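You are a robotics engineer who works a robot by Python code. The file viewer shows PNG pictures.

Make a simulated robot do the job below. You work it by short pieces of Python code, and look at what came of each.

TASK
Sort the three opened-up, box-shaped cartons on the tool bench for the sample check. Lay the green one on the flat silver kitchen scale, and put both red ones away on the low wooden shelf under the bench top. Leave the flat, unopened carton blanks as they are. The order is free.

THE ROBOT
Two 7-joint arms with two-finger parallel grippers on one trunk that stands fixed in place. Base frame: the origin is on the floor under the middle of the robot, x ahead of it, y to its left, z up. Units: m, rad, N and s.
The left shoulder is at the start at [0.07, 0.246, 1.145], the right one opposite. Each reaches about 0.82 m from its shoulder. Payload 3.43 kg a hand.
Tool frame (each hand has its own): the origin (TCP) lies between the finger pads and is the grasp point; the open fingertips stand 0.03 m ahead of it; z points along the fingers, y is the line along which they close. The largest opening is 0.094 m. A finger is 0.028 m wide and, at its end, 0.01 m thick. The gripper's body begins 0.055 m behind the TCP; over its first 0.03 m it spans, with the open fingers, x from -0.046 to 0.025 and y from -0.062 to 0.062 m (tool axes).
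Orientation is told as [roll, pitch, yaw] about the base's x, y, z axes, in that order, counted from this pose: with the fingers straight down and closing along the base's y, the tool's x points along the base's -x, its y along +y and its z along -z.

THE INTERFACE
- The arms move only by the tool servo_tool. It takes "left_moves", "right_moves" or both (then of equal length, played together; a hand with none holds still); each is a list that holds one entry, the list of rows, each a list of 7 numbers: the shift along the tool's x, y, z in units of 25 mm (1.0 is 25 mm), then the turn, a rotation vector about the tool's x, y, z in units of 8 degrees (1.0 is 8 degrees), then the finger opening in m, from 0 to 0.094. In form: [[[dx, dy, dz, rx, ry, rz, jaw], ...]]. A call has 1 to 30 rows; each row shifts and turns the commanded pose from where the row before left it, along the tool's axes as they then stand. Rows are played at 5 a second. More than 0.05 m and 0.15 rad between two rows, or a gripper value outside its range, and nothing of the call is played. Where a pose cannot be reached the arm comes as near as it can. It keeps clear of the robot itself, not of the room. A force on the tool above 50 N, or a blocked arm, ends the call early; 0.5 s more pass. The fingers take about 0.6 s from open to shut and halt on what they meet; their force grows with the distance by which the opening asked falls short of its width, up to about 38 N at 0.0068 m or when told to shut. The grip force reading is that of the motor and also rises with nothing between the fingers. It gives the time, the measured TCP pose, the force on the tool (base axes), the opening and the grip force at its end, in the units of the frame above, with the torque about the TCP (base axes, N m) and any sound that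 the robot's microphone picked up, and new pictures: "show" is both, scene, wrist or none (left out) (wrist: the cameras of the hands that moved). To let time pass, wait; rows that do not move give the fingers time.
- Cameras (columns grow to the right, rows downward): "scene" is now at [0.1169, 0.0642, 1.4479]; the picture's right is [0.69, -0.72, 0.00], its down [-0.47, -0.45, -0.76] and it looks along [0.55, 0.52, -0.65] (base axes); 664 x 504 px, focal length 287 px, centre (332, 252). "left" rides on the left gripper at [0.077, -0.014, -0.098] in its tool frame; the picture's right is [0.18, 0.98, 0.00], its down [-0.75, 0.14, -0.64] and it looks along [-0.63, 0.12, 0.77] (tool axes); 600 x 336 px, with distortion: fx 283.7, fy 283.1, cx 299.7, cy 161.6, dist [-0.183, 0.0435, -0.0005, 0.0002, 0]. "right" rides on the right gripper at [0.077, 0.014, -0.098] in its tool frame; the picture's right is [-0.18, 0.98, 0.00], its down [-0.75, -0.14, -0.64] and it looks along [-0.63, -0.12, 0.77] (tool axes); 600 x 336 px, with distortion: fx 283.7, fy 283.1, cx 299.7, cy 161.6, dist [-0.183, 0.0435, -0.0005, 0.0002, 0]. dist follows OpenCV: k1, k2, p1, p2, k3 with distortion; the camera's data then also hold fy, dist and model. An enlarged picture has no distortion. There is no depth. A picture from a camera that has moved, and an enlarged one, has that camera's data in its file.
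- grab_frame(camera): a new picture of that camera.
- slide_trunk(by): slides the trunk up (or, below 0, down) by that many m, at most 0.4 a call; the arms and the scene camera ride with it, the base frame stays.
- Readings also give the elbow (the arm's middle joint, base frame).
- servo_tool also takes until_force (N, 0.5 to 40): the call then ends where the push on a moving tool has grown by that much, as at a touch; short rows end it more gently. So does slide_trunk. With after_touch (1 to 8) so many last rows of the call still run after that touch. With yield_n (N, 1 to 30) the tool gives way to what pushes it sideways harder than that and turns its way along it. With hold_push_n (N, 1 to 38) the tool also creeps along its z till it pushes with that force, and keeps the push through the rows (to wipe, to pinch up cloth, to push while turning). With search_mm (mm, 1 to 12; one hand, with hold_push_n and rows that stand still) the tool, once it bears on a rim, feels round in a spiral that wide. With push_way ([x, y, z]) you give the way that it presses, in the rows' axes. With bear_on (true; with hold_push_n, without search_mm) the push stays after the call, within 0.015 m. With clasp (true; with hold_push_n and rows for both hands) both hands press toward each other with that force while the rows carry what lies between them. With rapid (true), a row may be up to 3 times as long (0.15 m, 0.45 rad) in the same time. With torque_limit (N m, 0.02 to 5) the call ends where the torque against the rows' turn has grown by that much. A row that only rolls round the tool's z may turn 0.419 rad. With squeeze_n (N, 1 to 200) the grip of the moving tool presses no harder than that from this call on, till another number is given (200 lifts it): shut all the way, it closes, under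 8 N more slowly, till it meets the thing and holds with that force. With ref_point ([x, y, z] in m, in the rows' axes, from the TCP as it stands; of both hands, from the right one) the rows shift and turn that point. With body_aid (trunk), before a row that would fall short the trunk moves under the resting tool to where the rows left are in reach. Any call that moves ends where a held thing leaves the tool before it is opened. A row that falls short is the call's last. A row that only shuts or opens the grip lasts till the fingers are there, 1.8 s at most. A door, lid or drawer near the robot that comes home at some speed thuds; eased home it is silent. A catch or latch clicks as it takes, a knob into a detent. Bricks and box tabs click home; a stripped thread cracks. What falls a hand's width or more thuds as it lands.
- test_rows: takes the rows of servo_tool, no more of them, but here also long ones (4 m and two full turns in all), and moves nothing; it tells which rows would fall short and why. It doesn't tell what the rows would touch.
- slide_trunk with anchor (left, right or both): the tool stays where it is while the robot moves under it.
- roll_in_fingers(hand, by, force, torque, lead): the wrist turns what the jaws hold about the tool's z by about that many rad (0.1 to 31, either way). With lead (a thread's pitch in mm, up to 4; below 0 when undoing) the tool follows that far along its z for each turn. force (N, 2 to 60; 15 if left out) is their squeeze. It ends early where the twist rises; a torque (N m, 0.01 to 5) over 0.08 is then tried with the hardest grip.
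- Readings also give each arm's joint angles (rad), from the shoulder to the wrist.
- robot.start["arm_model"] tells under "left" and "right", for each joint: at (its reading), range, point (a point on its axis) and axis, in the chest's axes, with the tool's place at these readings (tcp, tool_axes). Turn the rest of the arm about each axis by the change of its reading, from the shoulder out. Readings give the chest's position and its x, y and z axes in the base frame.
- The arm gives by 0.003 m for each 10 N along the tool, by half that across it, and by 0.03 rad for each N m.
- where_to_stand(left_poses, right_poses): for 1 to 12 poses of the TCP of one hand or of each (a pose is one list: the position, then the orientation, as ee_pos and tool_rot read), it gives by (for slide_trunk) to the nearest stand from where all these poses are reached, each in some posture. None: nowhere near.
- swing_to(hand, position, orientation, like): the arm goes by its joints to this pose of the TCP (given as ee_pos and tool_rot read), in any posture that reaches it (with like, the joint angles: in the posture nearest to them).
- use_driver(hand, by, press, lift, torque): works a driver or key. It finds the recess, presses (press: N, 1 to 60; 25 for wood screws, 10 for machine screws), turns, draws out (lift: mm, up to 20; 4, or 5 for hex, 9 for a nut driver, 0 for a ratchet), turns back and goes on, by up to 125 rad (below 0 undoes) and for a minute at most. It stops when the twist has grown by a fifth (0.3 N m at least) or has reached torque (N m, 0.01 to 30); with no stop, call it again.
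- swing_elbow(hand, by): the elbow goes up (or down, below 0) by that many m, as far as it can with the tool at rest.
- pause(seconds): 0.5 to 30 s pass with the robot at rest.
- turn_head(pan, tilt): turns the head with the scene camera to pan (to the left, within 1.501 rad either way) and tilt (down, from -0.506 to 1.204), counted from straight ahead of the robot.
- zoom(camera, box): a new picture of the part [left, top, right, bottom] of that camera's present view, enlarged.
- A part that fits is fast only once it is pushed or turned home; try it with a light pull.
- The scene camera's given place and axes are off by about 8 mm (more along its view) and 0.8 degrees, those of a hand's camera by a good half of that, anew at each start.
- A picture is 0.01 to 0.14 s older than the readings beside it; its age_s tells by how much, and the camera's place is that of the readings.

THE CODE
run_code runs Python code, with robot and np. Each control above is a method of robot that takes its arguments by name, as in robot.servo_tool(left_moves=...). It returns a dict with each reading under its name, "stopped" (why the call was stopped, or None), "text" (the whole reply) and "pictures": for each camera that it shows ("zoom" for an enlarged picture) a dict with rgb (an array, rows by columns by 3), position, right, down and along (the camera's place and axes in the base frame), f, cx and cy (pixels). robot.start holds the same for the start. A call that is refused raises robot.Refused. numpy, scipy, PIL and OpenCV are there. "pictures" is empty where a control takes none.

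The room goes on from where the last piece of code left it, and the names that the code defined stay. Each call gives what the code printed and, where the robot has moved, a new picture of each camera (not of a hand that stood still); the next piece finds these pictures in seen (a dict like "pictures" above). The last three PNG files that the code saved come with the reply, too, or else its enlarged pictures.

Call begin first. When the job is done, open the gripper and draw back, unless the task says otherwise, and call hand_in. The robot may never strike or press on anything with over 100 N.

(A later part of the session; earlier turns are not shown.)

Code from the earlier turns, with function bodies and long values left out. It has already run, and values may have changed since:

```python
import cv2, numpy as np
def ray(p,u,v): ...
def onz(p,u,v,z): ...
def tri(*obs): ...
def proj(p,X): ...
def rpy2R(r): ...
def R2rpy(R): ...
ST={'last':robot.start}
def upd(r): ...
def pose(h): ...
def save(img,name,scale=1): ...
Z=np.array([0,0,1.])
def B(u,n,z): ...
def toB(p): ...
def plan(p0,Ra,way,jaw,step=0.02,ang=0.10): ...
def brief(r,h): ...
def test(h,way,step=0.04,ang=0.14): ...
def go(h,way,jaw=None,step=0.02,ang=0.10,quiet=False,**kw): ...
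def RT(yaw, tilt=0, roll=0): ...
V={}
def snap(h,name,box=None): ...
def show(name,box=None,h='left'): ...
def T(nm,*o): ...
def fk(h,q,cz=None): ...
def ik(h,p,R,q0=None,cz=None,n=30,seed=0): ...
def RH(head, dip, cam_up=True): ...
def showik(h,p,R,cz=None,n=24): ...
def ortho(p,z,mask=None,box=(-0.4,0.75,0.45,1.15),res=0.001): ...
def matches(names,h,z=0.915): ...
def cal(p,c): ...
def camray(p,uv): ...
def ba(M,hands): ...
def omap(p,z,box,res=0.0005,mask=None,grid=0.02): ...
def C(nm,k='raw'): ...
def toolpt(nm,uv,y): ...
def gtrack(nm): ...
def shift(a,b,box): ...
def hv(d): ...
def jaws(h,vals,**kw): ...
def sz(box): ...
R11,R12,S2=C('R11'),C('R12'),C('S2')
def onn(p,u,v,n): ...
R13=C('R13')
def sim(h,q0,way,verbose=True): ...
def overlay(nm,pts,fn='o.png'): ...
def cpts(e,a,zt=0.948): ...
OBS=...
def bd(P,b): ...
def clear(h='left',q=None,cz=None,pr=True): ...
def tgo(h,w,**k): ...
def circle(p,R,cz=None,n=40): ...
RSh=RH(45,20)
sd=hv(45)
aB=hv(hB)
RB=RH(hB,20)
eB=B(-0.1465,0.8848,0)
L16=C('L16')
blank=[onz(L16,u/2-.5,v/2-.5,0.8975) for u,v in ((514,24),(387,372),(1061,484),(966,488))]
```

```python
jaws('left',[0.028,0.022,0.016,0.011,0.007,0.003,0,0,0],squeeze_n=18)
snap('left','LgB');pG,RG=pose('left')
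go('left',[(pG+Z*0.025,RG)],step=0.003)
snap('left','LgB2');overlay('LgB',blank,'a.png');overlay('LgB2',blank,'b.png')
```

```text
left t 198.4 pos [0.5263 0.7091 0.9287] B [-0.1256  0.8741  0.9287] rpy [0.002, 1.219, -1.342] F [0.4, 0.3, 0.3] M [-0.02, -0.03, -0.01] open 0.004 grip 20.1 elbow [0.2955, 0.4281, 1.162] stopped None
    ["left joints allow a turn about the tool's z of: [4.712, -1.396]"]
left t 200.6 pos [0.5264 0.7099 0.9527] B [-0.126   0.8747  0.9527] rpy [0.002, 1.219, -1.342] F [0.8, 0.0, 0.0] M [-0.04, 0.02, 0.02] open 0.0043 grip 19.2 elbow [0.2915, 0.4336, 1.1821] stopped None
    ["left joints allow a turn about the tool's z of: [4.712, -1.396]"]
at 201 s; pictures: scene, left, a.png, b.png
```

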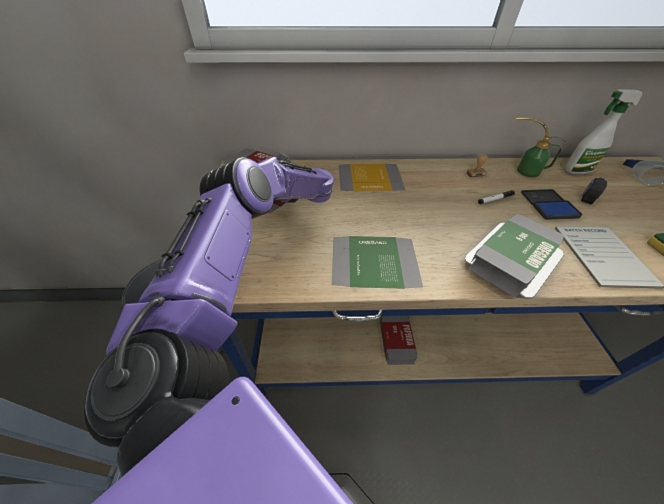

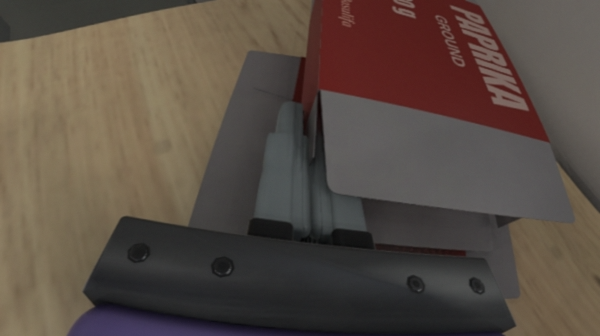

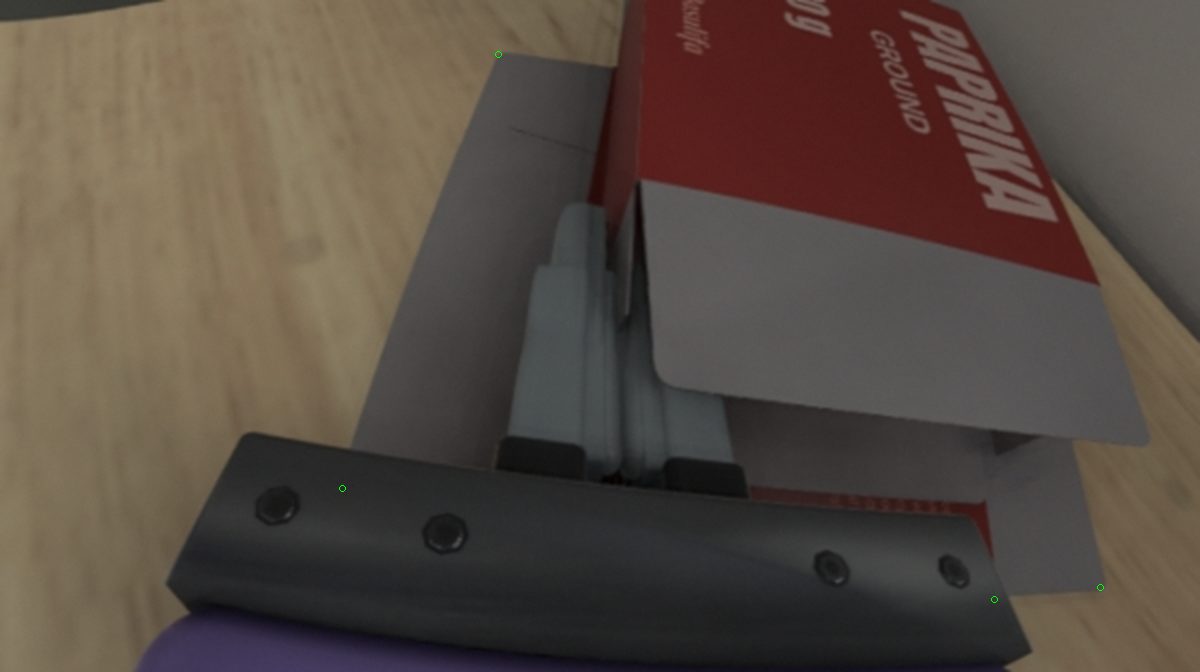

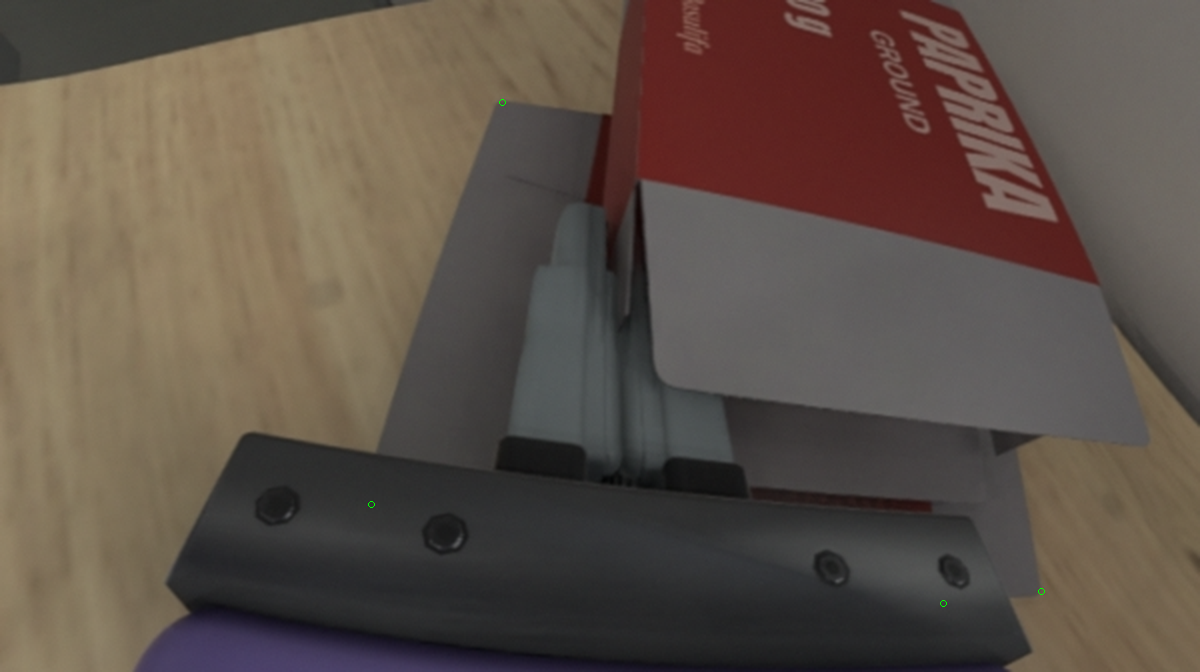

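```python
r=tgo('left',[(B(-0.115,0.85,1.0),RG),(B(-0.06,0.72,1.05),RH(98,20)),(B(0.05,0.60,1.05),RH(65,20))],step=0.015,ang=0.07)
assert r is not None and not r['stopped']
r=tgo('left',[(B(0.22,0.52,1.05),RH(15,20))],step=0.015,ang=0.07)
assert r is not None and not r['stopped']
r=tgo('left',[(B(0.30,0.35,1.04),RH(-25,20))],step=0.015,ang=0.07)
assert r is not None and not r['stopped']
r=tgo('left',[(B(0.29,0.34,0.92),RH(-25,20)),(B(0.27,0.33,0.82),RH(-25,20))],step=0.015,ang=0.07)
```

```text
left t 206.0 pos [0.4566 0.3891 1.0495] B [0.0503 0.5978 1.0495] rpy [-0.013, 1.224, -2.022] F [-0.1, 0.0, 0.4] M [-0.02, 0.01, -0.02] open 0.0043 grip 19.5 elbow [0.2099, 0.3806, 1.3579] stopped None
    ["left joints allow a turn about the tool's z of: [4.712, -2.094]"]
   q [2.67 0.5  0.24 2.29 0.53 1.87 1.91] elbB [-0.117  0.417  1.361] wrB [0.111 0.429 1.114] [('upper', 'machine', 0.256), ('fore', 'top', 0.225), ('wrist', 'top', 0.194), ('cam', 'top', 0.258)]
left t 209.2 pos [0.523  0.2161 1.0522] B [0.2192 0.5217 1.0522] rpy [0.001, 1.222, -2.878] F [-0.2, -0.3, 0.5] M [0.04, 0.0, -0.02] open 0.0043 grip 19.8 elbow [0.2272, 0.3786, 1.3517] stopped None
    ["left joints allow a turn about the tool's z of: [2.269, -2.618]"]
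   q [2.59 0.52 0.47 2.37 0.2  1.44 1.92] elbB [-0.104  0.427  1.351] wrB [0.13  0.366 1.117] [('upper', 'machine', 0.256), ('fore', 'top', 0.251), ('wrist', 'top', 0.206), ('cam', 'top', 0.262)]
left t 212.3 pos [0.4602 0.0362 1.0399] B [0.3013 0.3497 1.0399] rpy [0.012, 1.226, 2.721] F [-0.6, 1.3, -0.6] M [-0.02, 0.02, 0.01] open 0.0043 grip 19.9 elbow [0.2621, 0.348, 1.3402] stopped None
    ["left joints allow a turn about the tool's z of: [1.745, -3.142]"]
   q [ 2.45  0.42  0.7   2.46 -0.09  1.18  2.01] elbB [-0.059  0.429  1.34 ] wrB [0.132 0.287 1.104] [('upper', 'machine', 0.257), ('fore', 'top', 0.287), ('wrist', 'top', 0.255), ('cam', 'top', 0.296)]
left t 216.1 pos [0.4224 0.0453 0.8201] B [0.2681 0.3296 0.8201] rpy [0.002, 1.219, 2.704] F [-0.2, 0.4, -0.3] M [0.0, 0.0, 0.0] open 0.0043 grip 19.8 elbow [0.3599, 0.2479, 1.179] stopped None
    ["left joints allow a turn about the tool's z of: [1.047, -2.618]"]
   q [ 1.78  0.05  0.42  2.17 -0.72  1.74  2.09] elbB [0.08  0.43  1.181] wrB [0.102 0.27  0.887] [('upper', 'machine', 0.257), ('fore', 'top', 0.185), ('wrist', 'top', 0.194), ('cam', 'top', 0.181)]
at 216 s; pictures: scene, left
```

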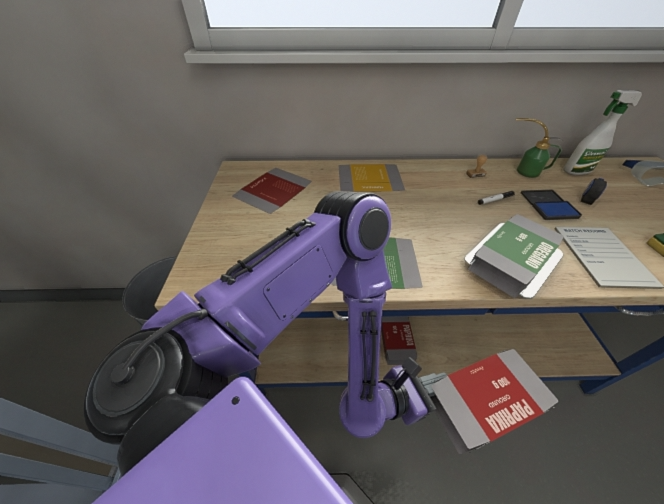

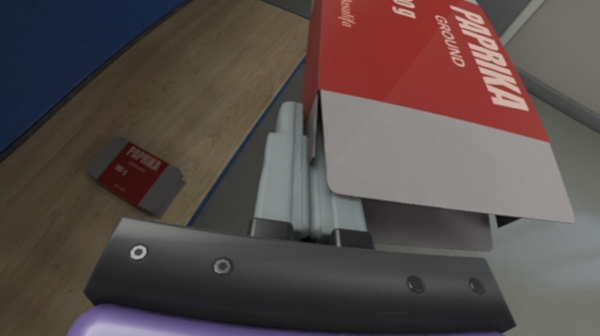

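```python
r=upd(robot.swing_elbow(hand='left',by=0.025));brief(r,'left');clear()
r=tgo('left',[(B(0.26,0.31,0.72),RH(-22,20))],step=0.015,ang=0.07)
if clear(pr=False)>0.13:
    r=tgo('left',[(B(0.25,0.29,0.63),RH(-18,20))],step=0.015,ang=0.07)
```

```text
left t 217.2 pos [0.4229 0.0455 0.8197] B [0.2683 0.3301 0.8197] rpy [0.002, 1.218, 2.707] F [0.5, -0.2, -0.9] M [0.04, 0.0, 0.01] open 0.0043 grip 19.3 elbow [0.3471, 0.1852, 1.2042] stopped None
   q [ 1.88 -0.18  0.33  2.17 -0.61  1.77  2.3 ] elbB [0.118 0.376 1.205] wrB [0.102 0.27  0.887] [('upper', 'machine', 0.256), ('fore', 'top', 0.202), ('wrist', 'top', 0.194), ('cam', 'top', 0.181)]
left t 219.0 pos [0.4025 0.0347 0.7215] B [0.2614 0.308  0.7215] rpy [-0.009, 1.223, 2.743] F [0.2, 1.2, -0.6] M [0.02, 0.0, 0.01] open 0.0043 grip 19.7 elbow [0.3504, 0.1855, 1.0926] stopped None
    ["left joints allow a turn about the tool's z of: [5.236, -1.396]"]
   q [ 1.47 -0.17  0.3   1.86 -0.71  1.88  2.15] elbB [0.116 0.38  1.092] wrB [0.096 0.241 0.787] [('upper', 'top', 0.222), ('fore', 'top', 0.178), ('wrist', 'handle', 0.219), ('cam', 'handle', 0.201)]
left t 221.0 pos [0.3823 0.0319 0.6303] B [0.249  0.2918 0.6303] rpy [0.018, 1.219, 2.848] F [-0.1, 0.6, -0.6] M [0.0, 0.0, -0.02] open 0.0043 grip 19.6 elbow [0.3135, 0.1909, 0.9974] stopped None
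    ["left joints allow a turn about the tool's z of: [0.873, -1.047]"]
   q [ 1.13 -0.16  0.3   1.51 -0.74  1.86  2.14] elbB [0.089 0.358 0.997] wrB [0.089 0.211 0.695] [('upper', 'top', 0.162), ('fore', 'top', 0.159), ('wrist', 'handle', 0.264), ('cam', 'handle', 0.225)]
at 221 s; pictures: scene, left
```

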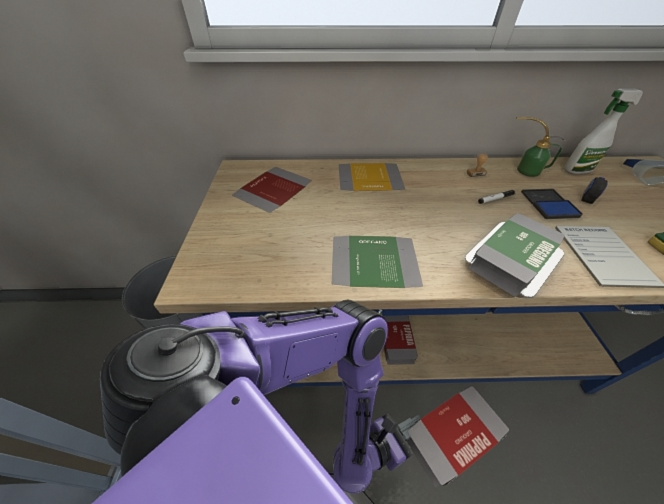

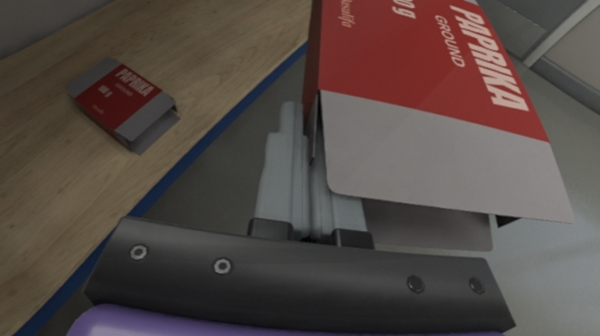

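```python
r=upd(robot.slide_trunk(by=-0.20));brief(r,'left');clear()
assert not r['stopped']
r=tgo('left',[(B(0.27,0.37,0.44),RH(8,20))],step=0.015,ang=0.07)
assert clear(pr=False)>0.10
r=upd(robot.slide_trunk(by=-0.10));brief(r,'left');clear();print(r['chest position'])
r=upd(robot.turn_head(pan=0.70,tilt=0.95))
q=np.array(ST['last']['left_joint angles']);cz=ST['last']['chest position'][2]
sim('left',q,[(*pose('left'),cz),(B(0.20,0.41,0.34),RH(30,20),cz),(B(0.14,0.45,0.33),RH(42,20),cz-0.06),(B(0.125,0.54,0.31),RH(45,20),cz-0.08),(B(0.125,0.625,0.275),RH(45,20),cz-0.11)])
```

```text
left t 224.0 pos [0.3825 0.0313 0.4298] B [0.2496 0.2915 0.4298] rpy [0.019, 1.221, 2.851] F [0.6, 0.8, 0.2] M [0.01, 0.0, -0.04] open 0.0043 grip 19.1 elbow [0.3121, 0.1927, 0.7976] stopped None
   q [ 1.12 -0.16  0.3   1.48 -0.74  1.85  2.14] elbB [0.088 0.356 0.798] wrB [0.091 0.211 0.496] [('upper', 'handle', 0.129), ('fore', 'handle', 0.129), ('wrist', 'apron', 0.365), ('cam', 'apron', 0.31)]
left t 225.8 pos [0.452  0.0717 0.4403] B [0.2705 0.3692 0.4403] rpy [-0.001, 1.218, -2.996] F [-0.6, -0.5, 0.5] M [0.03, 0.04, 0.02] open 0.0043 grip 19.4 elbow [0.3173, 0.2111, 0.7976] stopped None
    ["left joints allow a turn about the tool's z of: [1.571, -1.222]"]
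   q [ 1.11 -0.08  0.5   1.34 -0.46  1.86  2.08] elbB [0.078 0.371 0.798] wrB [0.163 0.227 0.506] [('upper', 'handle', 0.114), ('fore', 'handle', 0.114), ('wrist', 'apron', 0.328), ('cam', 'apron', 0.258)]
left t 227.6 pos [0.4517 0.0716 0.3401] B [0.2703 0.3689 0.3401] rpy [0.0, 1.22, -3.002] F [0.7, -1.1, 0.0] M [-0.01, 0.02, -0.03] open 0.0043 grip 19.3 elbow [0.3198, 0.2059, 0.6971] stopped None
   q [ 1.12 -0.08  0.5   1.35 -0.45  1.87  2.08] elbB [0.078 0.372 0.698] wrB [0.162 0.228 0.407] [('upper', 'handle', 0.134), ('fore', 'handle', 0.134), ('wrist', 'shelf', 0.29), ('cam', 'shelf', 0.297)]
[0.0002, 0.0008, 0.8458]
[0.27 0.37 0.34] q [ 1.09 -0.03  0.57  1.35 -0.53  1.88  2.02] elb [0.07 0.38 0.69] wr [0.16 0.23 0.41] err 0.000
[0.2  0.41 0.34] q [ 1.01  0.11  0.72  1.37 -0.56  2.15  1.92] elb [0.03 0.4  0.67] wr [0.15 0.24 0.4 ] err 0.000
[0.14 0.45 0.33] q [ 1.18  0.27  0.69  1.65 -0.52  2.36  1.9 ] elb [0.01 0.45 0.66] wr [0.13 0.27 0.39] err 0.000
[0.12 0.54 0.31] q [ 1.19  0.49  0.78  1.58 -0.49  2.1   1.94] elb [-0.04  0.48  0.65] wr [0.12 0.36 0.37] err 0.000
[0.12 0.62 0.28] q [ 1.14  0.59  0.9   1.39 -0.45  1.78  1.98] elb [-0.07  0.48  0.61] wr [0.12 0.45 0.34] err 0.000
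at 229 s; pictures: scene, right, left
```

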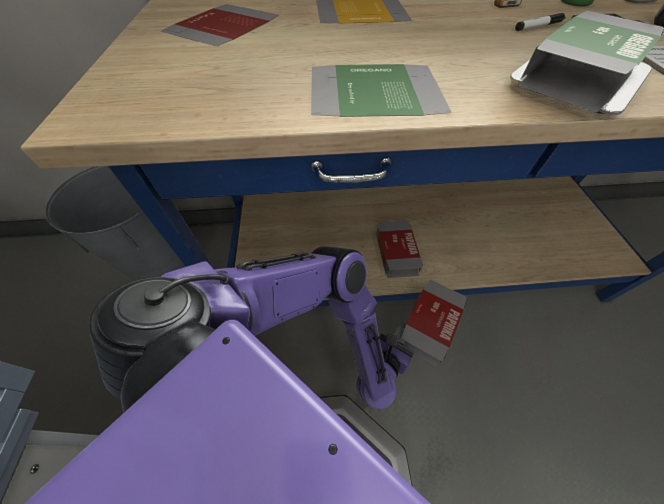

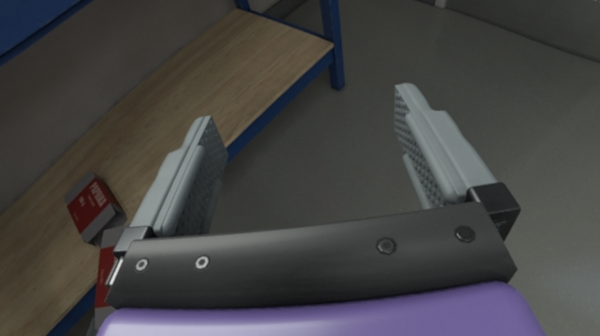

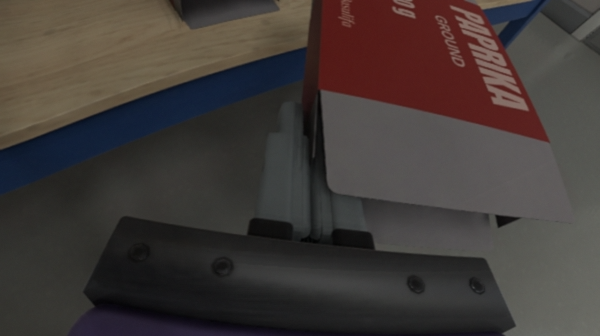

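```python
r=upd(robot.slide_trunk(by=-0.04,anchor='left'));clear();print(r['chest position'])
for w in [(B(0.20,0.41,0.34),RH(28,20)),(B(0.14,0.45,0.325),RH(42,20)),(B(0.125,0.51,0.31),RH(45,20))]:
    r=tgo('left',[w],step=0.012,ang=0.06)
    if r is None or r['stopped'] or clear(pr=False)<0.10: break
```

```text
q [ 1.26 -0.07  0.51  1.54 -0.44  1.95  2.04] elbB [0.091 0.386 0.692] wrB [0.164 0.226 0.406] [('upper', 'handle', 0.126), ('fore', 'handle', 0.126), ('wrist', 'shelf', 0.291), ('cam', 'shelf', 0.298)]
[0.0004, -0.0022, 0.8049]
left t 232.0 pos [0.4307 0.1498 0.3404] B [0.2004 0.4096 0.3404] rpy [-0.008, 1.218, -2.662] F [-0.2, 0.1, -0.8] M [0.01, 0.02, 0.02] open 0.0043 grip 19.5 elbow [0.3363, 0.2337, 0.689] stopped None
    ["left joints allow a turn about the tool's z of: [5.411, -1.571]"]
   q [ 1.25  0.01  0.53  1.58 -0.33  2.16  2.06] elbB [0.076 0.402 0.689] wrB [0.149 0.237 0.406] [('upper', 'handle', 0.116), ('fore', 'handle', 0.116), ('wrist', 'shelf', 0.272), ('cam', 'shelf', 0.277)]
left t 233.9 pos [0.4166 0.2219 0.326 ] B [0.1396 0.4509 0.326 ] rpy [-0.002, 1.225, -2.413] F [0.2, 0.5, 1.1] M [-0.03, 0.02, -0.04] open 0.0043 grip 19.2 elbow [0.3294, 0.2691, 0.6751] stopped None
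    ["left joints allow a turn about the tool's z of: [3.142, -1.396]"]
   q [ 1.2   0.13  0.55  1.55 -0.28  2.21  2.12] elbB [0.047 0.423 0.677] wrB [0.131 0.27  0.39 ] [('upper', 'apron', 0.105), ('fore', 'apron', 0.105), ('wrist', 'shelf', 0.233), ('cam', 'shelf', 0.24)]
left t 235.5 pos [0.4463 0.274  0.3095] B [0.124  0.5088 0.3095] rpy [0.004, 1.223, -2.347] F [-0.1, -0.5, -0.9] M [0.03, 0.01, 0.0] open 0.0043 grip 19.7 elbow [0.3211, 0.3059, 0.6698] stopped None
    ["left joints allow a turn about the tool's z of: [4.014, -1.396]"]
   q [ 1.17  0.26  0.59  1.44 -0.27  2.05  2.16] elbB [0.016 0.441 0.671] wrB [0.126 0.33  0.374] [('upper', 'apron', 0.088), ('fore', 'apron', 0.088), ('wrist', 'shelf', 0.175), ('cam', 'shelf', 0.194)]
at 235 s; pictures: scene, right, left
```

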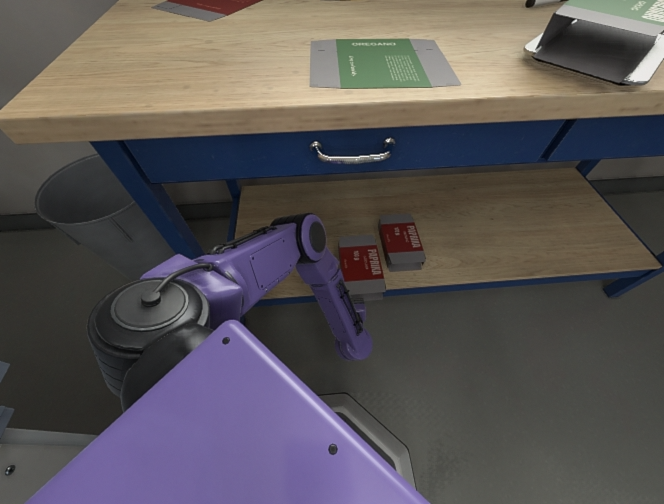

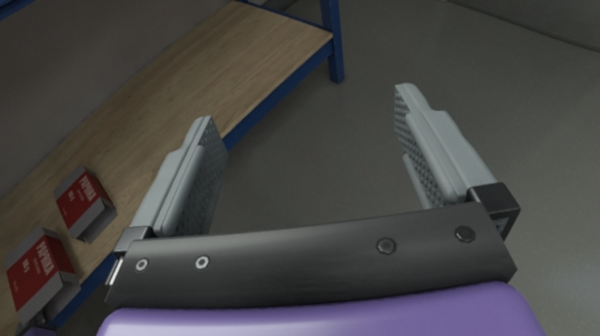

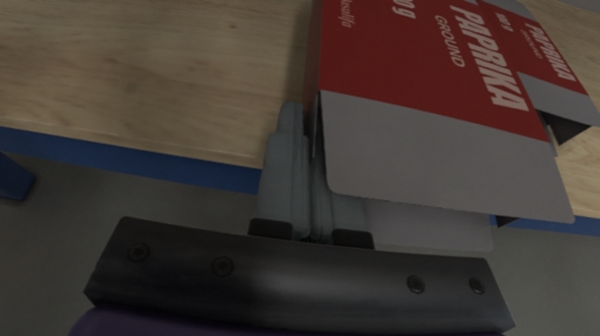

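```python
r=upd(robot.slide_trunk(by=-0.012));clear()
r=upd(robot.swing_elbow(hand='left',by=0.008));brief(r,'left');clear()
for w in [(B(0.122,0.55,0.297),RSh),(B(0.122,0.59,0.293),RSh),(B(0.122,0.625,0.288),RSh)]:
    if clear(pr=False)<0.095: break
    r=tgo('left',[w],step=0.01,ang=0.06)
    if r is None or r['stopped']: break
```

```text
q [ 1.17  0.26  0.58  1.44 -0.26  2.04  2.16] elbB [0.015 0.442 0.659] wrB [0.125 0.331 0.362] [('upper', 'apron', 0.093), ('fore', 'apron', 0.093), ('wrist', 'shelf', 0.167), ('cam', 'shelf', 0.182)]
left t 236.9 pos [0.4464 0.2734 0.2964] B [0.1245 0.5085 0.2964] rpy [0.004, 1.223, -2.349] F [0.2, 0.5, -0.9] M [-0.02, 0.02, 0.0] open 0.0043 grip 19.2 elbow [0.3245, 0.2955, 0.6603] stopped None
   q [ 1.18  0.23  0.55  1.44 -0.22  2.03  2.2 ] elbB [0.022 0.439 0.662] wrB [0.124 0.33  0.361] [('upper', 'apron', 0.094), ('fore', 'apron', 0.094), ('wrist', 'shelf', 0.167), ('cam', 'shelf', 0.182)]
at 237 s; pictures: scene, right, left
```

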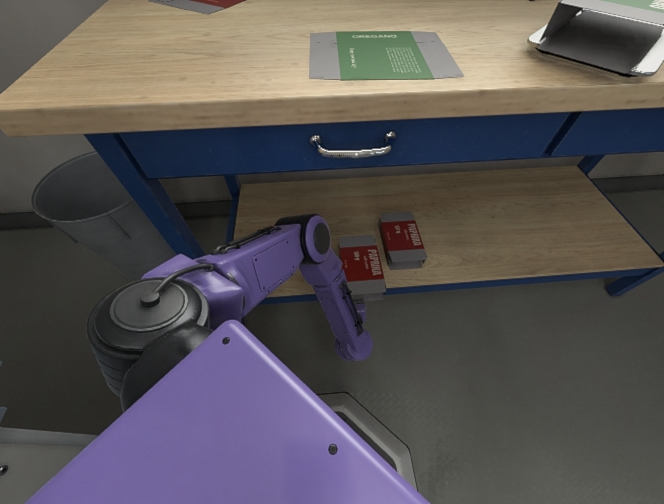

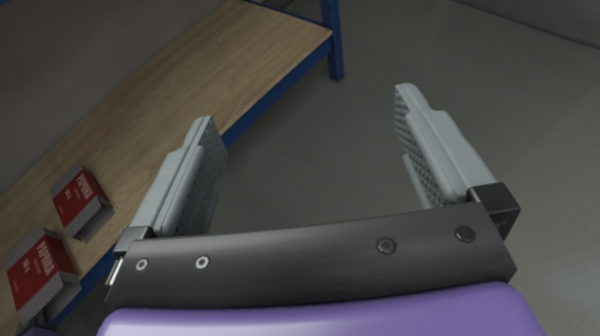

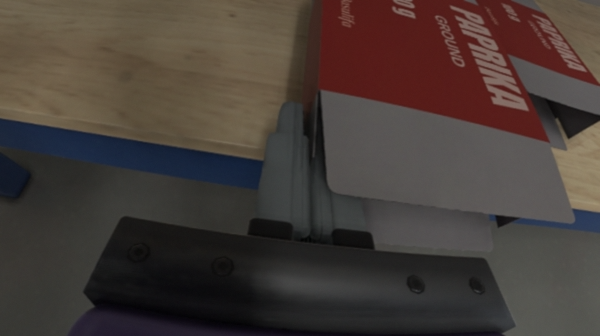

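```python
zd=sz([100,120,340,290]);save(zd['rgb'],'a.png',1.5)
S3=cal(robot.grab_frame(camera='scene')['pictures']['scene'],'scene')
for n in (0.52,0.535,0.55,0.565):
    print(n,[np.round(onn(p,*uv,n)[[0,2]],3) for p,uv in ((S3,(300,174)),(R11,(700/2,133/2)),(R13,(900/2,147/2)),(R13,(1190/2,242/2)))])
T('drawer corner',(S3,141,177),(R13,582/2,60/2),(R11,150/2,174/2))
q=np.array(ST['last']['left_joint angles']);cz=ST['last']['chest position'][2]
for n in (0.55,0.59,0.625):
    s=ik('left',B(0.122,n,0.29),RSh,q0=q,cz=cz)[0];clear('left',s,cz);q=s
```

```text
0.52 [array([0.03 , 0.742]), array([0.287, 0.744]), array([0.103, 0.743]), array([0.235, 0.744])]
0.535 [array([0.03 , 0.729]), array([0.285, 0.736]), array([0.095, 0.735]), array([0.234, 0.736])]
0.55 [array([0.029, 0.717]), array([0.282, 0.728]), array([0.086, 0.728]), array([0.234, 0.729])]
0.565 [array([0.028, 0.704]), array([0.279, 0.72 ]), array([0.078, 0.72 ]), array([0.233, 0.721])]
drawer corner [-0.2602  0.5552  0.7282] [0.0023 0.0015 0.0014]
   q [ 1.17  0.3   0.57  1.36 -0.21  1.89  2.22] elbB [0.005 0.448 0.661] wrB [0.121 0.371 0.355] [('upper', 'apron', 0.086), ('fore', 'apron', 0.086), ('wrist', 'shelf', 0.13), ('cam', 'shelf', 0.159)]
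   q [ 1.17  0.35  0.59  1.28 -0.2   1.76  2.23] elbB [-0.007  0.456  0.662] wrB [0.121 0.411 0.355] [('upper', 'apron', 0.079), ('fore', 'apron', 0.079), ('wrist', 'shelf', 0.104), ('cam', 'shelf', 0.151)]
   q [ 1.16  0.38  0.62  1.2  -0.18  1.65  2.24] elbB [-0.016  0.46   0.661] wrB [0.121 0.446 0.355] [('upper', 'apron', 0.076), ('fore', 'apron', 0.076), ('wrist', 'shelf', 0.089), ('cam', 'shelf', 0.151)]
at 237 s; pictures: a.png
```

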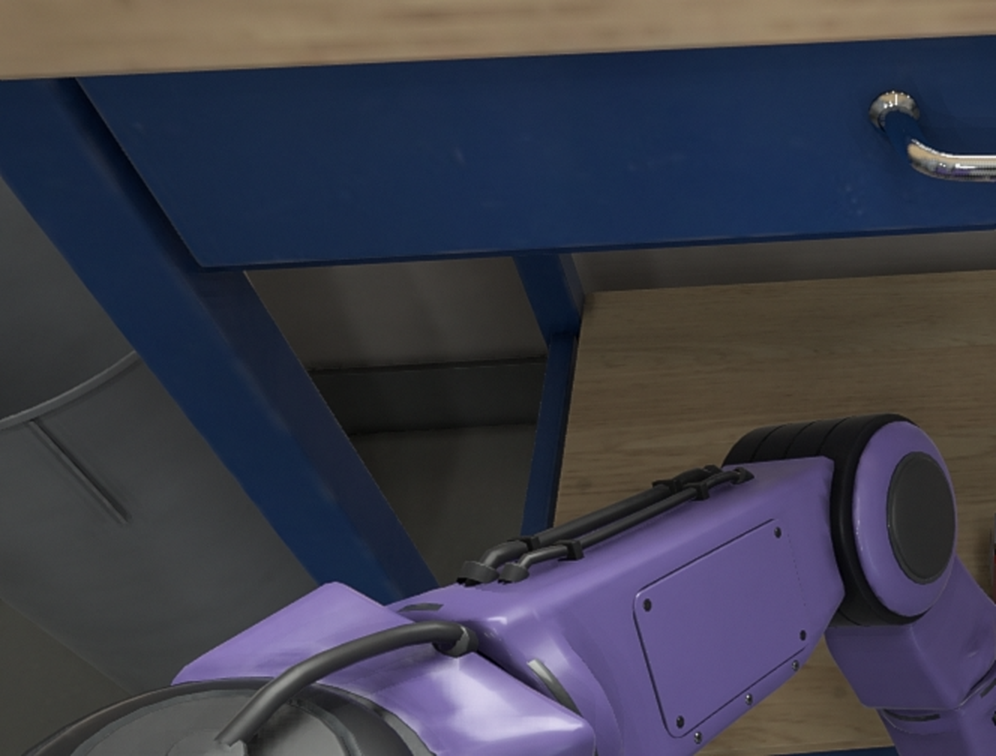

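```python
OBS['apron']=([-0.31,0.52,0.73],[1.3,1.1,0.85])
for w in [(B(0.122,0.55,0.295),RSh),(B(0.122,0.59,0.291),RSh),(B(0.122,0.625,0.287),RSh)]:
    r=tgo('left',[w],step=0.008,ang=0.06)
    if r is None or r['stopped'] or clear(pr=False)<0.084: break
z=sz([300,170,450,300]);save(z['rgb'],'a.png',1.3)
```

```text
left t 238.5 pos [0.4746 0.3048 0.2956] B [0.1224 0.5506 0.2956] rpy [0.007, 1.225, -2.345] F [-0.1, 0.3, 0.3] M [0.02, 0.04, 0.01] open 0.0043 grip 19.5 elbow [0.3198, 0.3163, 0.665] stopped None
    ["left joints allow a turn about the tool's z of: [4.363, -1.222]"]
   q [ 1.18  0.3   0.57  1.38 -0.21  1.9   2.21] elbB [0.006 0.451 0.665] wrB [0.122 0.371 0.36 ] [('upper', 'apron', 0.095), ('fore', 'apron', 0.095), ('wrist', 'shelf', 0.134), ('cam', 'shelf', 0.164)]
left t 240.0 pos [0.5005 0.3356 0.2906] B [0.1191 0.5907 0.2906] rpy [0.002, 1.222, -2.358] F [-1.4, -0.2, -1.1] M [0.02, -0.01, -0.01] open 0.0043 grip 19.9 elbow [0.315, 0.3318, 0.6622] stopped None
    ["left joints allow a turn about the tool's z of: [5.061, -1.222]"]
   pos err [-0.0016  0.0025 -0.0004]
   q [ 1.17  0.36  0.59  1.3  -0.21  1.77  2.23] elbB [-0.009  0.458  0.664] wrB [0.119 0.412 0.356] [('upper', 'apron', 0.091), ('fore', 'apron', 0.091), ('wrist', 'shelf', 0.105), ('cam', 'shelf', 0.153)]
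left t 241.5 pos [0.5269 0.3554 0.2872] B [0.1239 0.6234 0.2872] rpy [0.002, 1.222, -2.358] F [-0.2, 0.4, -0.2] M [0.03, 0.02, 0.0] open 0.0043 grip 19.4 elbow [0.3136, 0.3371, 0.6606] stopped None
    ["left joints allow a turn about the tool's z of: [5.934, -1.047]"]
   q [ 1.14  0.38  0.63  1.18 -0.19  1.64  2.23] elbB [-0.015  0.458  0.658] wrB [0.123 0.445 0.352] [('upper', 'apron', 0.095), ('fore', 'apron', 0.095), ('wrist', 'shelf', 0.087), ('cam', 'shelf', 0.148)]
at 241 s; pictures: scene, left, a.png
```

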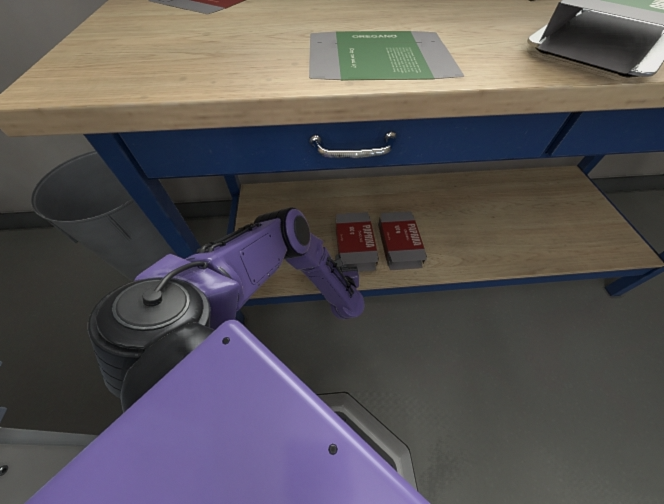

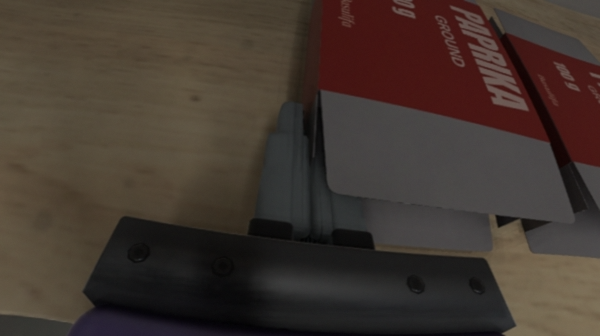

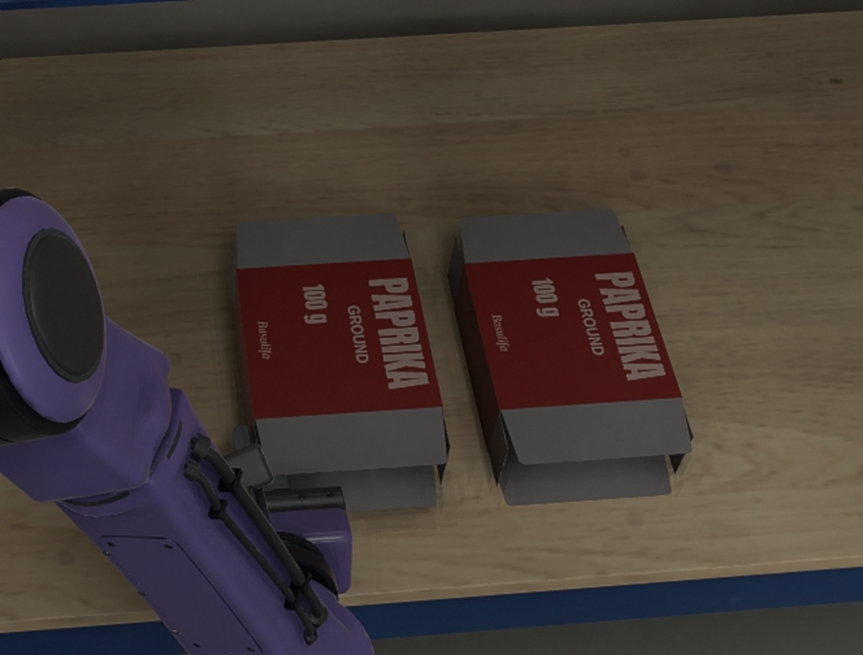

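```python
r=tgo('left',[(B(0.122,0.625,0.268),RSh)],step=0.0012,until_force=2.5)
r=upd(robot.pause(seconds=0.8));brief(r,'left')
```

```text
left t 245.2 pos [0.528  0.357  0.2728] B [0.1236 0.6253 0.2728] rpy [0.002, 1.223, -2.353] F [-0.6, 0.6, 0.7] M [0.05, 0.0, -0.02] open 0.0043 grip 19.8 elbow [0.3038, 0.3284, 0.6419] stopped stopped in row 16 (left hand): the force on the tool changed by as much as was asked; the commanded pose now lies on the row's line, as far along as the tool got
    ["left joints allow a turn about the tool's z of: [5.934, -1.047]", "stopped in row 16 (left hand): the force on the tool changed by as much as was asked; the commanded pose now lies on the row's line, as far along as the tool got"]
   pos err [ 0.0013 -0.0009  0.0048]
   q [ 1.09  0.35  0.65  1.09 -0.17  1.6   2.25] elbB [-0.014  0.448  0.643] wrB [0.124 0.447 0.337] [('upper', 'apron', 0.113), ('fore', 'apron', 0.113), ('wrist', 'shelf', 0.072), ('cam', 'shelf', 0.133)]
left t 246.0 pos [0.528  0.3571 0.2728] B [0.1235 0.6253 0.2728] rpy [0.002, 1.223, -2.353] F [0.5, 0.1, 0.2] M [0.04, -0.03, 0.01] open 0.0043 grip 19.3 elbow [0.3038, 0.3284, 0.6419] stopped None
at 246 s; pictures: scene, left
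```

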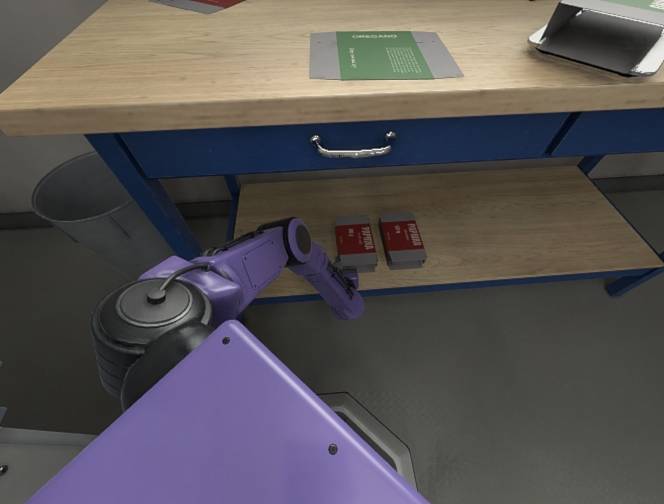

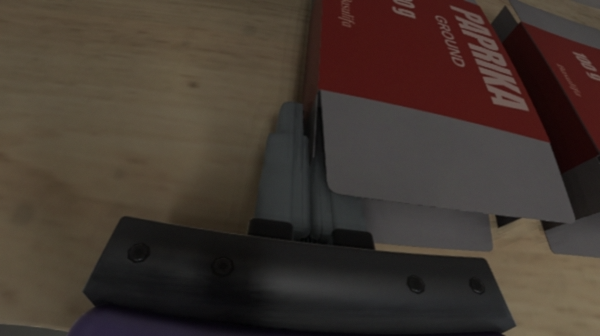

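```python
bxH=[300,170,450,300];bb=(215,215,335,320)
a=sz(bxH)
jaws('left',[0.008,0.012,0.017,0.023,0.03,0.03])
b=sz(bxH);print(shift(a,b,bb))
p,R=pose('left')
go('left',[(p-sd*0.008+Z*0.0008,RSh),(p-sd*0.02+Z*0.002,RSh)],step=0.003)
c_=sz(bxH);sh=shift(b,c_,bb);print(sh)
if abs(sh[0])+abs(sh[1])<6:
    go('left',[(p-sd*0.04+Z*0.005,RSh),(p-sd*0.085+Z*0.012,RSh)],step=0.006);clear()
    d=sz(bxH);print(shift(b,d,bb));save(d['rgb'],'a.png',1.3)
```

```text
left t 247.3 pos [0.528  0.357  0.2724] B [0.1236 0.6253 0.2724] rpy [-0.002, 1.222, -2.353] F [0.6, 0.3, -0.7] M [0.01, -0.04, 0.02] open 0.03 grip 0.1 elbow [0.3051, 0.3268, 0.6428] stopped None
    ["left joints allow a turn about the tool's z of: [5.934, -1.047]"]
(0, 0, 1.0)
left t 249.4 pos [0.5146 0.3426 0.275 ] B [0.1242 0.6056 0.275 ] rpy [-0.004, 1.221, -2.363] F [-0.3, 0.3, -1.1] M [0.05, -0.02, 0.01] open 0.03 grip 0.0 elbow [0.3092, 0.3278, 0.6452] stopped None
    ["left joints allow a turn about the tool's z of: [5.934, -1.047]"]
(0, 0, 1.0)
left t 252.1 pos [0.467  0.2971 0.2836] B [0.1224 0.5398 0.2836] rpy [-0.002, 1.221, -2.363] F [-0.6, 0.8, -0.1] M [0.0, 0.01, 0.02] open 0.03 grip 0.1 elbow [0.3171, 0.308, 0.6565] stopped None
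    ["left joints allow a turn about the tool's z of: [4.538, -1.222]"]
   q [ 1.15  0.28  0.57  1.35 -0.22  1.9   2.22] elbB [0.008 0.443 0.654] wrB [0.121 0.362 0.349] [('upper', 'apron', 0.108), ('fore', 'apron', 0.108), ('wrist', 'shelf', 0.134), ('cam', 'shelf', 0.157)]
(0, 0, 1.0)
at 252 s; pictures: scene, left, a.png
```

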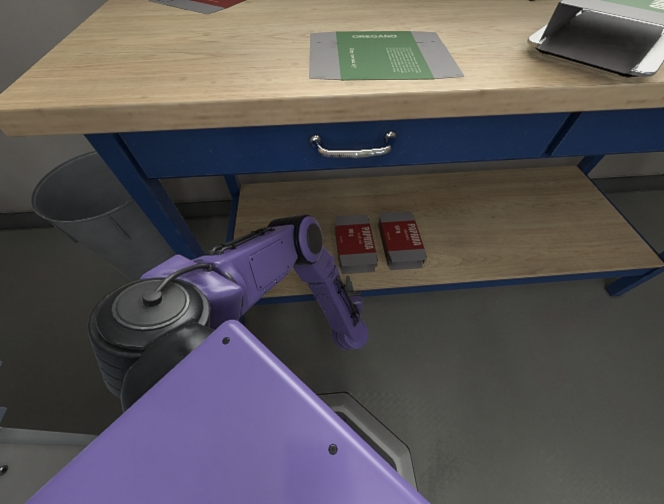

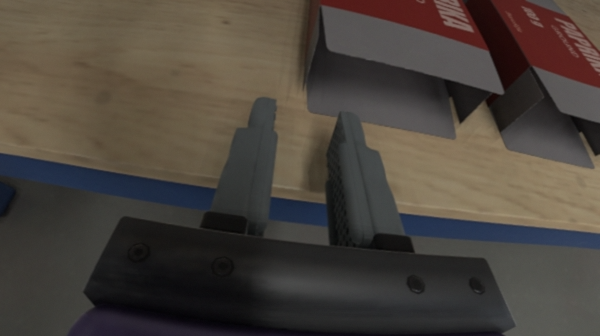

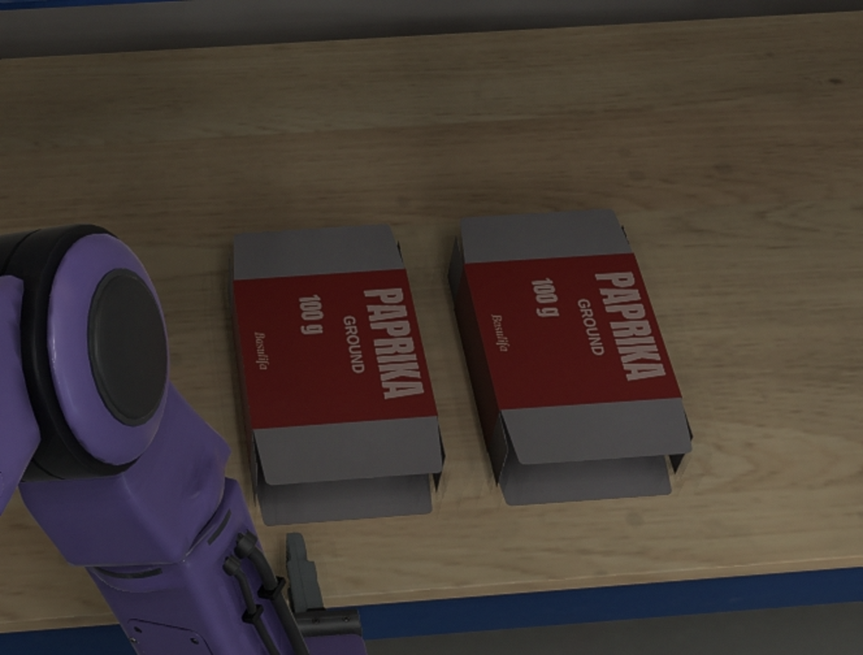

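```python
r=tgo('left',[(B(0.14,0.46,0.305),RH(42,20)),(B(0.20,0.41,0.325),RH(28,20)),(B(0.27,0.37,0.335),RH(8,20))],step=0.018,ang=0.08)
assert r is not None and not r['stopped']
r=upd(robot.slide_trunk(by=0.055,anchor='left'));clear()
assert clear(pr=False)>0.11
r=upd(robot.slide_trunk(by=0.097));clear()
r=tgo('left',[(B(0.25,0.29,0.43),RH(-18,20))],step=0.025,ang=0.1,jaw=0.094)
assert clear(pr=False)>0.11
r=upd(robot.slide_trunk(by=0.20));brief(r,'left');clear();print(r['chest position'])
r=upd(robot.turn_head(pan=0.764,tilt=0.712))
```

```text
left t 255.6 pos [0.4536 0.0725 0.3348] B [0.2711 0.3709 0.3348] rpy [-0.003, 1.222, -3.001] F [-0.3, 0.6, 0.3] M [-0.02, 0.03, 0.01] open 0.03 grip 0.0 elbow [0.3385, 0.2081, 0.6896] stopped None
    ["left joints allow a turn about the tool's z of: [5.411, -1.396]"]
   q [ 1.29 -0.08  0.5   1.56 -0.41  1.96  2.06] elbB [0.094 0.386 0.688] wrB [0.163 0.227 0.4  ] [('upper', 'handle', 0.129), ('fore', 'handle', 0.129), ('wrist', 'shelf', 0.287), ('cam', 'shelf', 0.293)]
   q [ 1.11 -0.11  0.47  1.31 -0.42  1.84  2.11] elbB [0.081 0.366 0.696] wrB [0.163 0.23  0.4  ] [('upper', 'handle', 0.14), ('fore', 'handle', 0.14), ('wrist', 'shelf', 0.285), ('cam', 'shelf', 0.291)]
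   q [ 1.11 -0.11  0.47  1.31 -0.42  1.85  2.11] elbB [0.081 0.365 0.793] wrB [0.163 0.229 0.497] [('upper', 'handle', 0.12), ('fore', 'handle', 0.12), ('wrist', 'shelf', 0.341), ('cam', 'apron', 0.278)]
left t 260.4 pos [0.3809 0.031  0.4297] B [0.2487 0.2902 0.4297] rpy [0.0, 1.224, 2.826] F [-0.1, 0.3, -0.4] M [-0.03, -0.05, -0.02] open 0.0936 grip 0.1 elbow [0.3143, 0.1845, 0.8025] stopped None
    ["left joints allow a turn about the tool's z of: [0.698, -1.047]"]
   q [ 1.14 -0.19  0.27  1.5  -0.72  1.87  2.15] elbB [0.094 0.351 0.799] wrB [0.089 0.209 0.495] [('upper', 'handle', 0.134), ('fore', 'handle', 0.134), ('wrist', 'shelf', 0.373), ('cam', 'apron', 0.325)]
left t 263.4 pos [0.3817 0.0298 0.629 ] B [0.2501 0.2899 0.629 ] rpy [-0.002, 1.224, 2.826] F [-0.5, 0.1, 0.1] M [0.01, 0.01, 0.02] open 0.0936 grip 0.1 elbow [0.3134, 0.1832, 0.9989] stopped None
   q [ 1.14 -0.2   0.27  1.51 -0.71  1.87  2.15] elbB [0.096 0.35  1.   ] wrB [0.091 0.209 0.696] [('upper', 'top', 0.17), ('fore', 'top', 0.167), ('wrist', 'handle', 0.265), ('cam', 'handle', 0.228)]
[-0.0001, -0.0012, 1.1432]
at 265 s; pictures: scene, right, left
```

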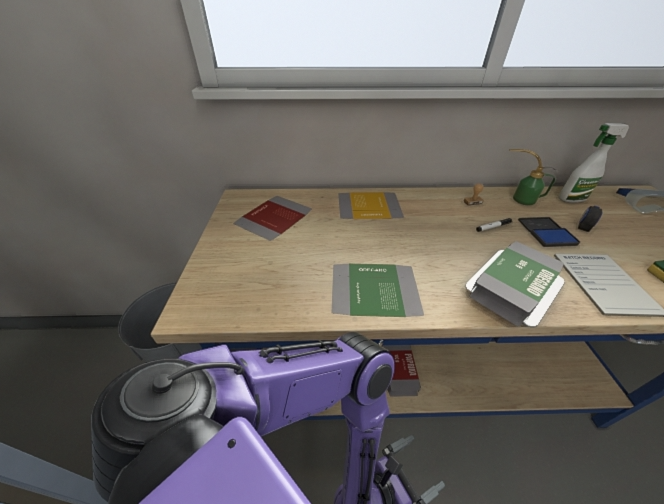

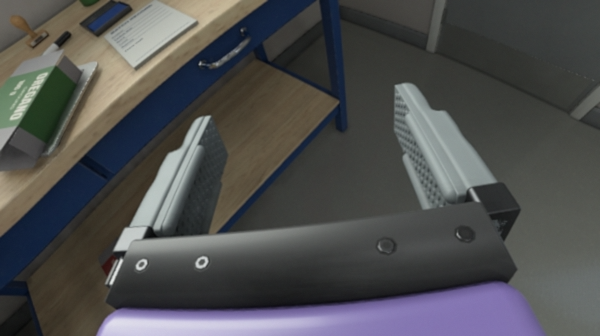

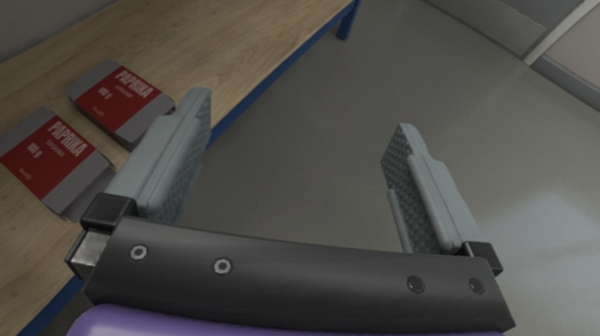

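```python
r=upd(robot.pause(seconds=2))
now=robot.grab_frame(camera='scene')['pictures']['scene'];old=V['S1']['raw']
save(np.vstack([old['rgb'][110:350,200:664],now['rgb'][110:350,200:664]]),'a.png',2)
for nm,b in {'yellow':(338,190,406,222),'greenblank':(330,298,400,320),'redblank':(262,226,292,241),'pen':(473,215,516,236),'pad':(518,214,582,248),'record':(600,275,660,316),'can':(508,148,556,206),'stamp':(462,180,488,208),'scale':(515,305,545,329)}.items(): print(nm,shift(old,now,b))
z=sz([440,220,600,345]);save(z['rgb'],'b.png',1.2)
```

```text
yellow (0, 0, 0.98)
greenblank (-18, -1, 0.89)
redblank (0, 0, 0.98)
pen (0, 0, 0.99)
pad (0, 0, 0.99)
record (0, 0, 0.99)
can (0, 0, 0.98)
stamp (0, 0, 0.98)
scale (-372, 17, 0.85)
at 267 s; pictures: scene, a.png, b.png
```

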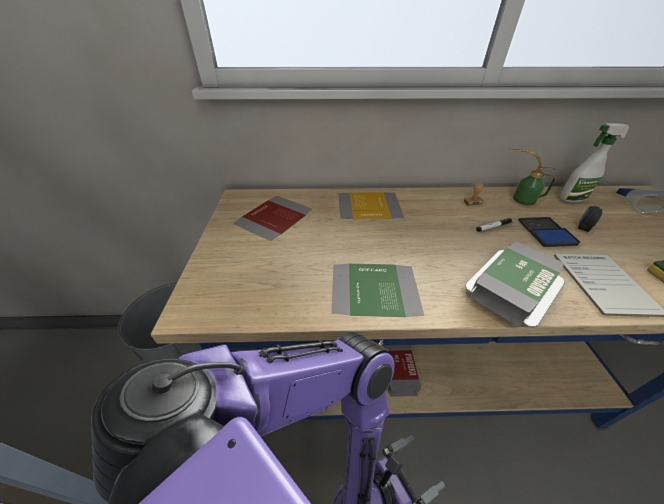

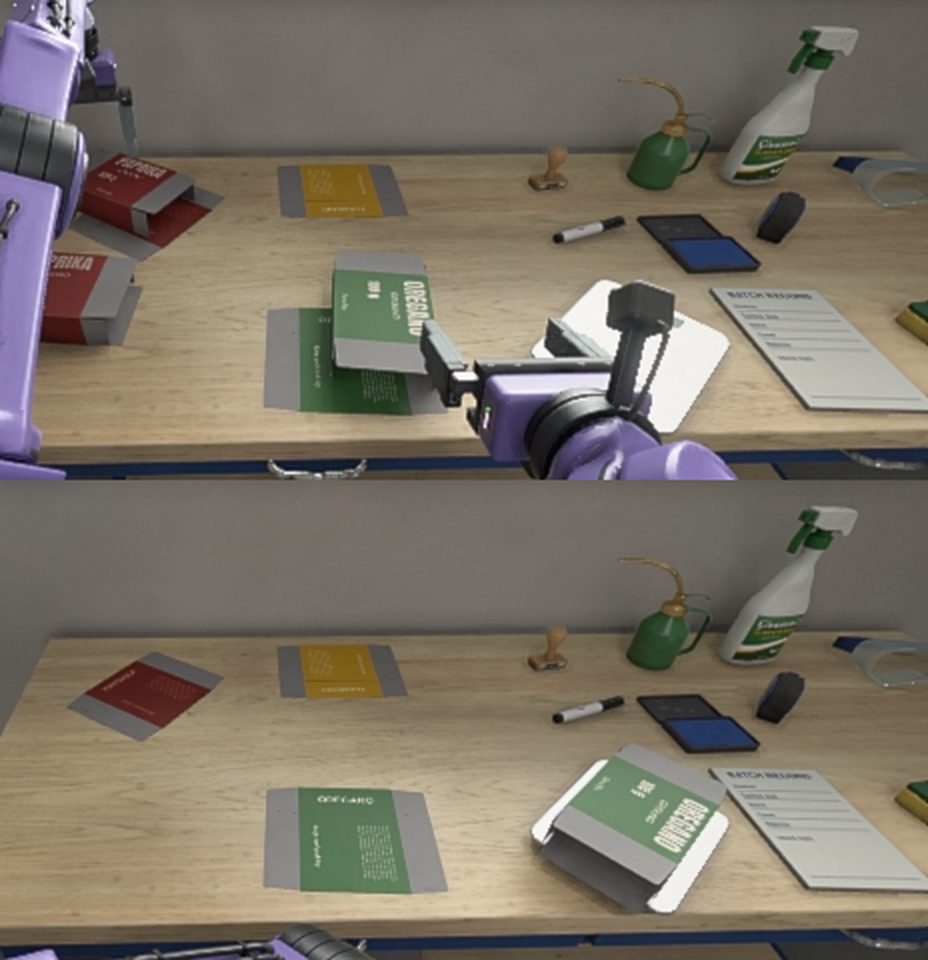

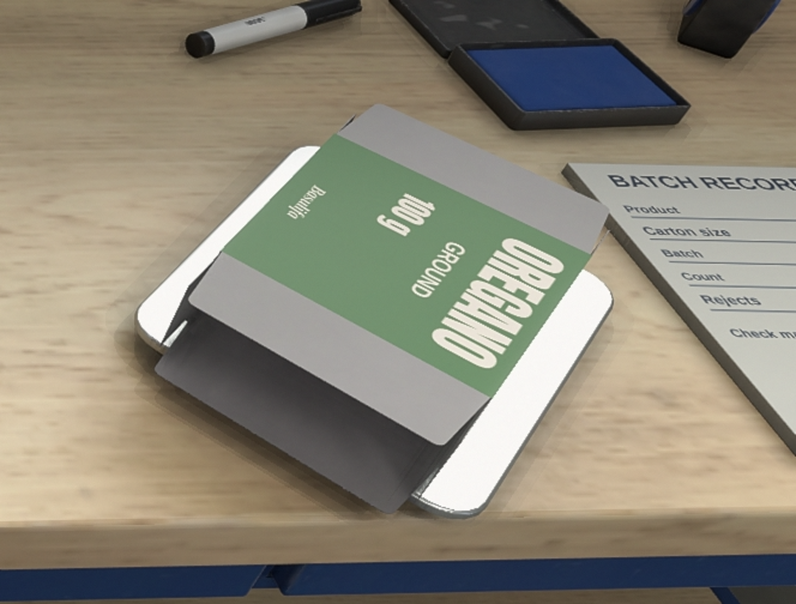

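Request:
hand_in()

```text
Handed in.
```

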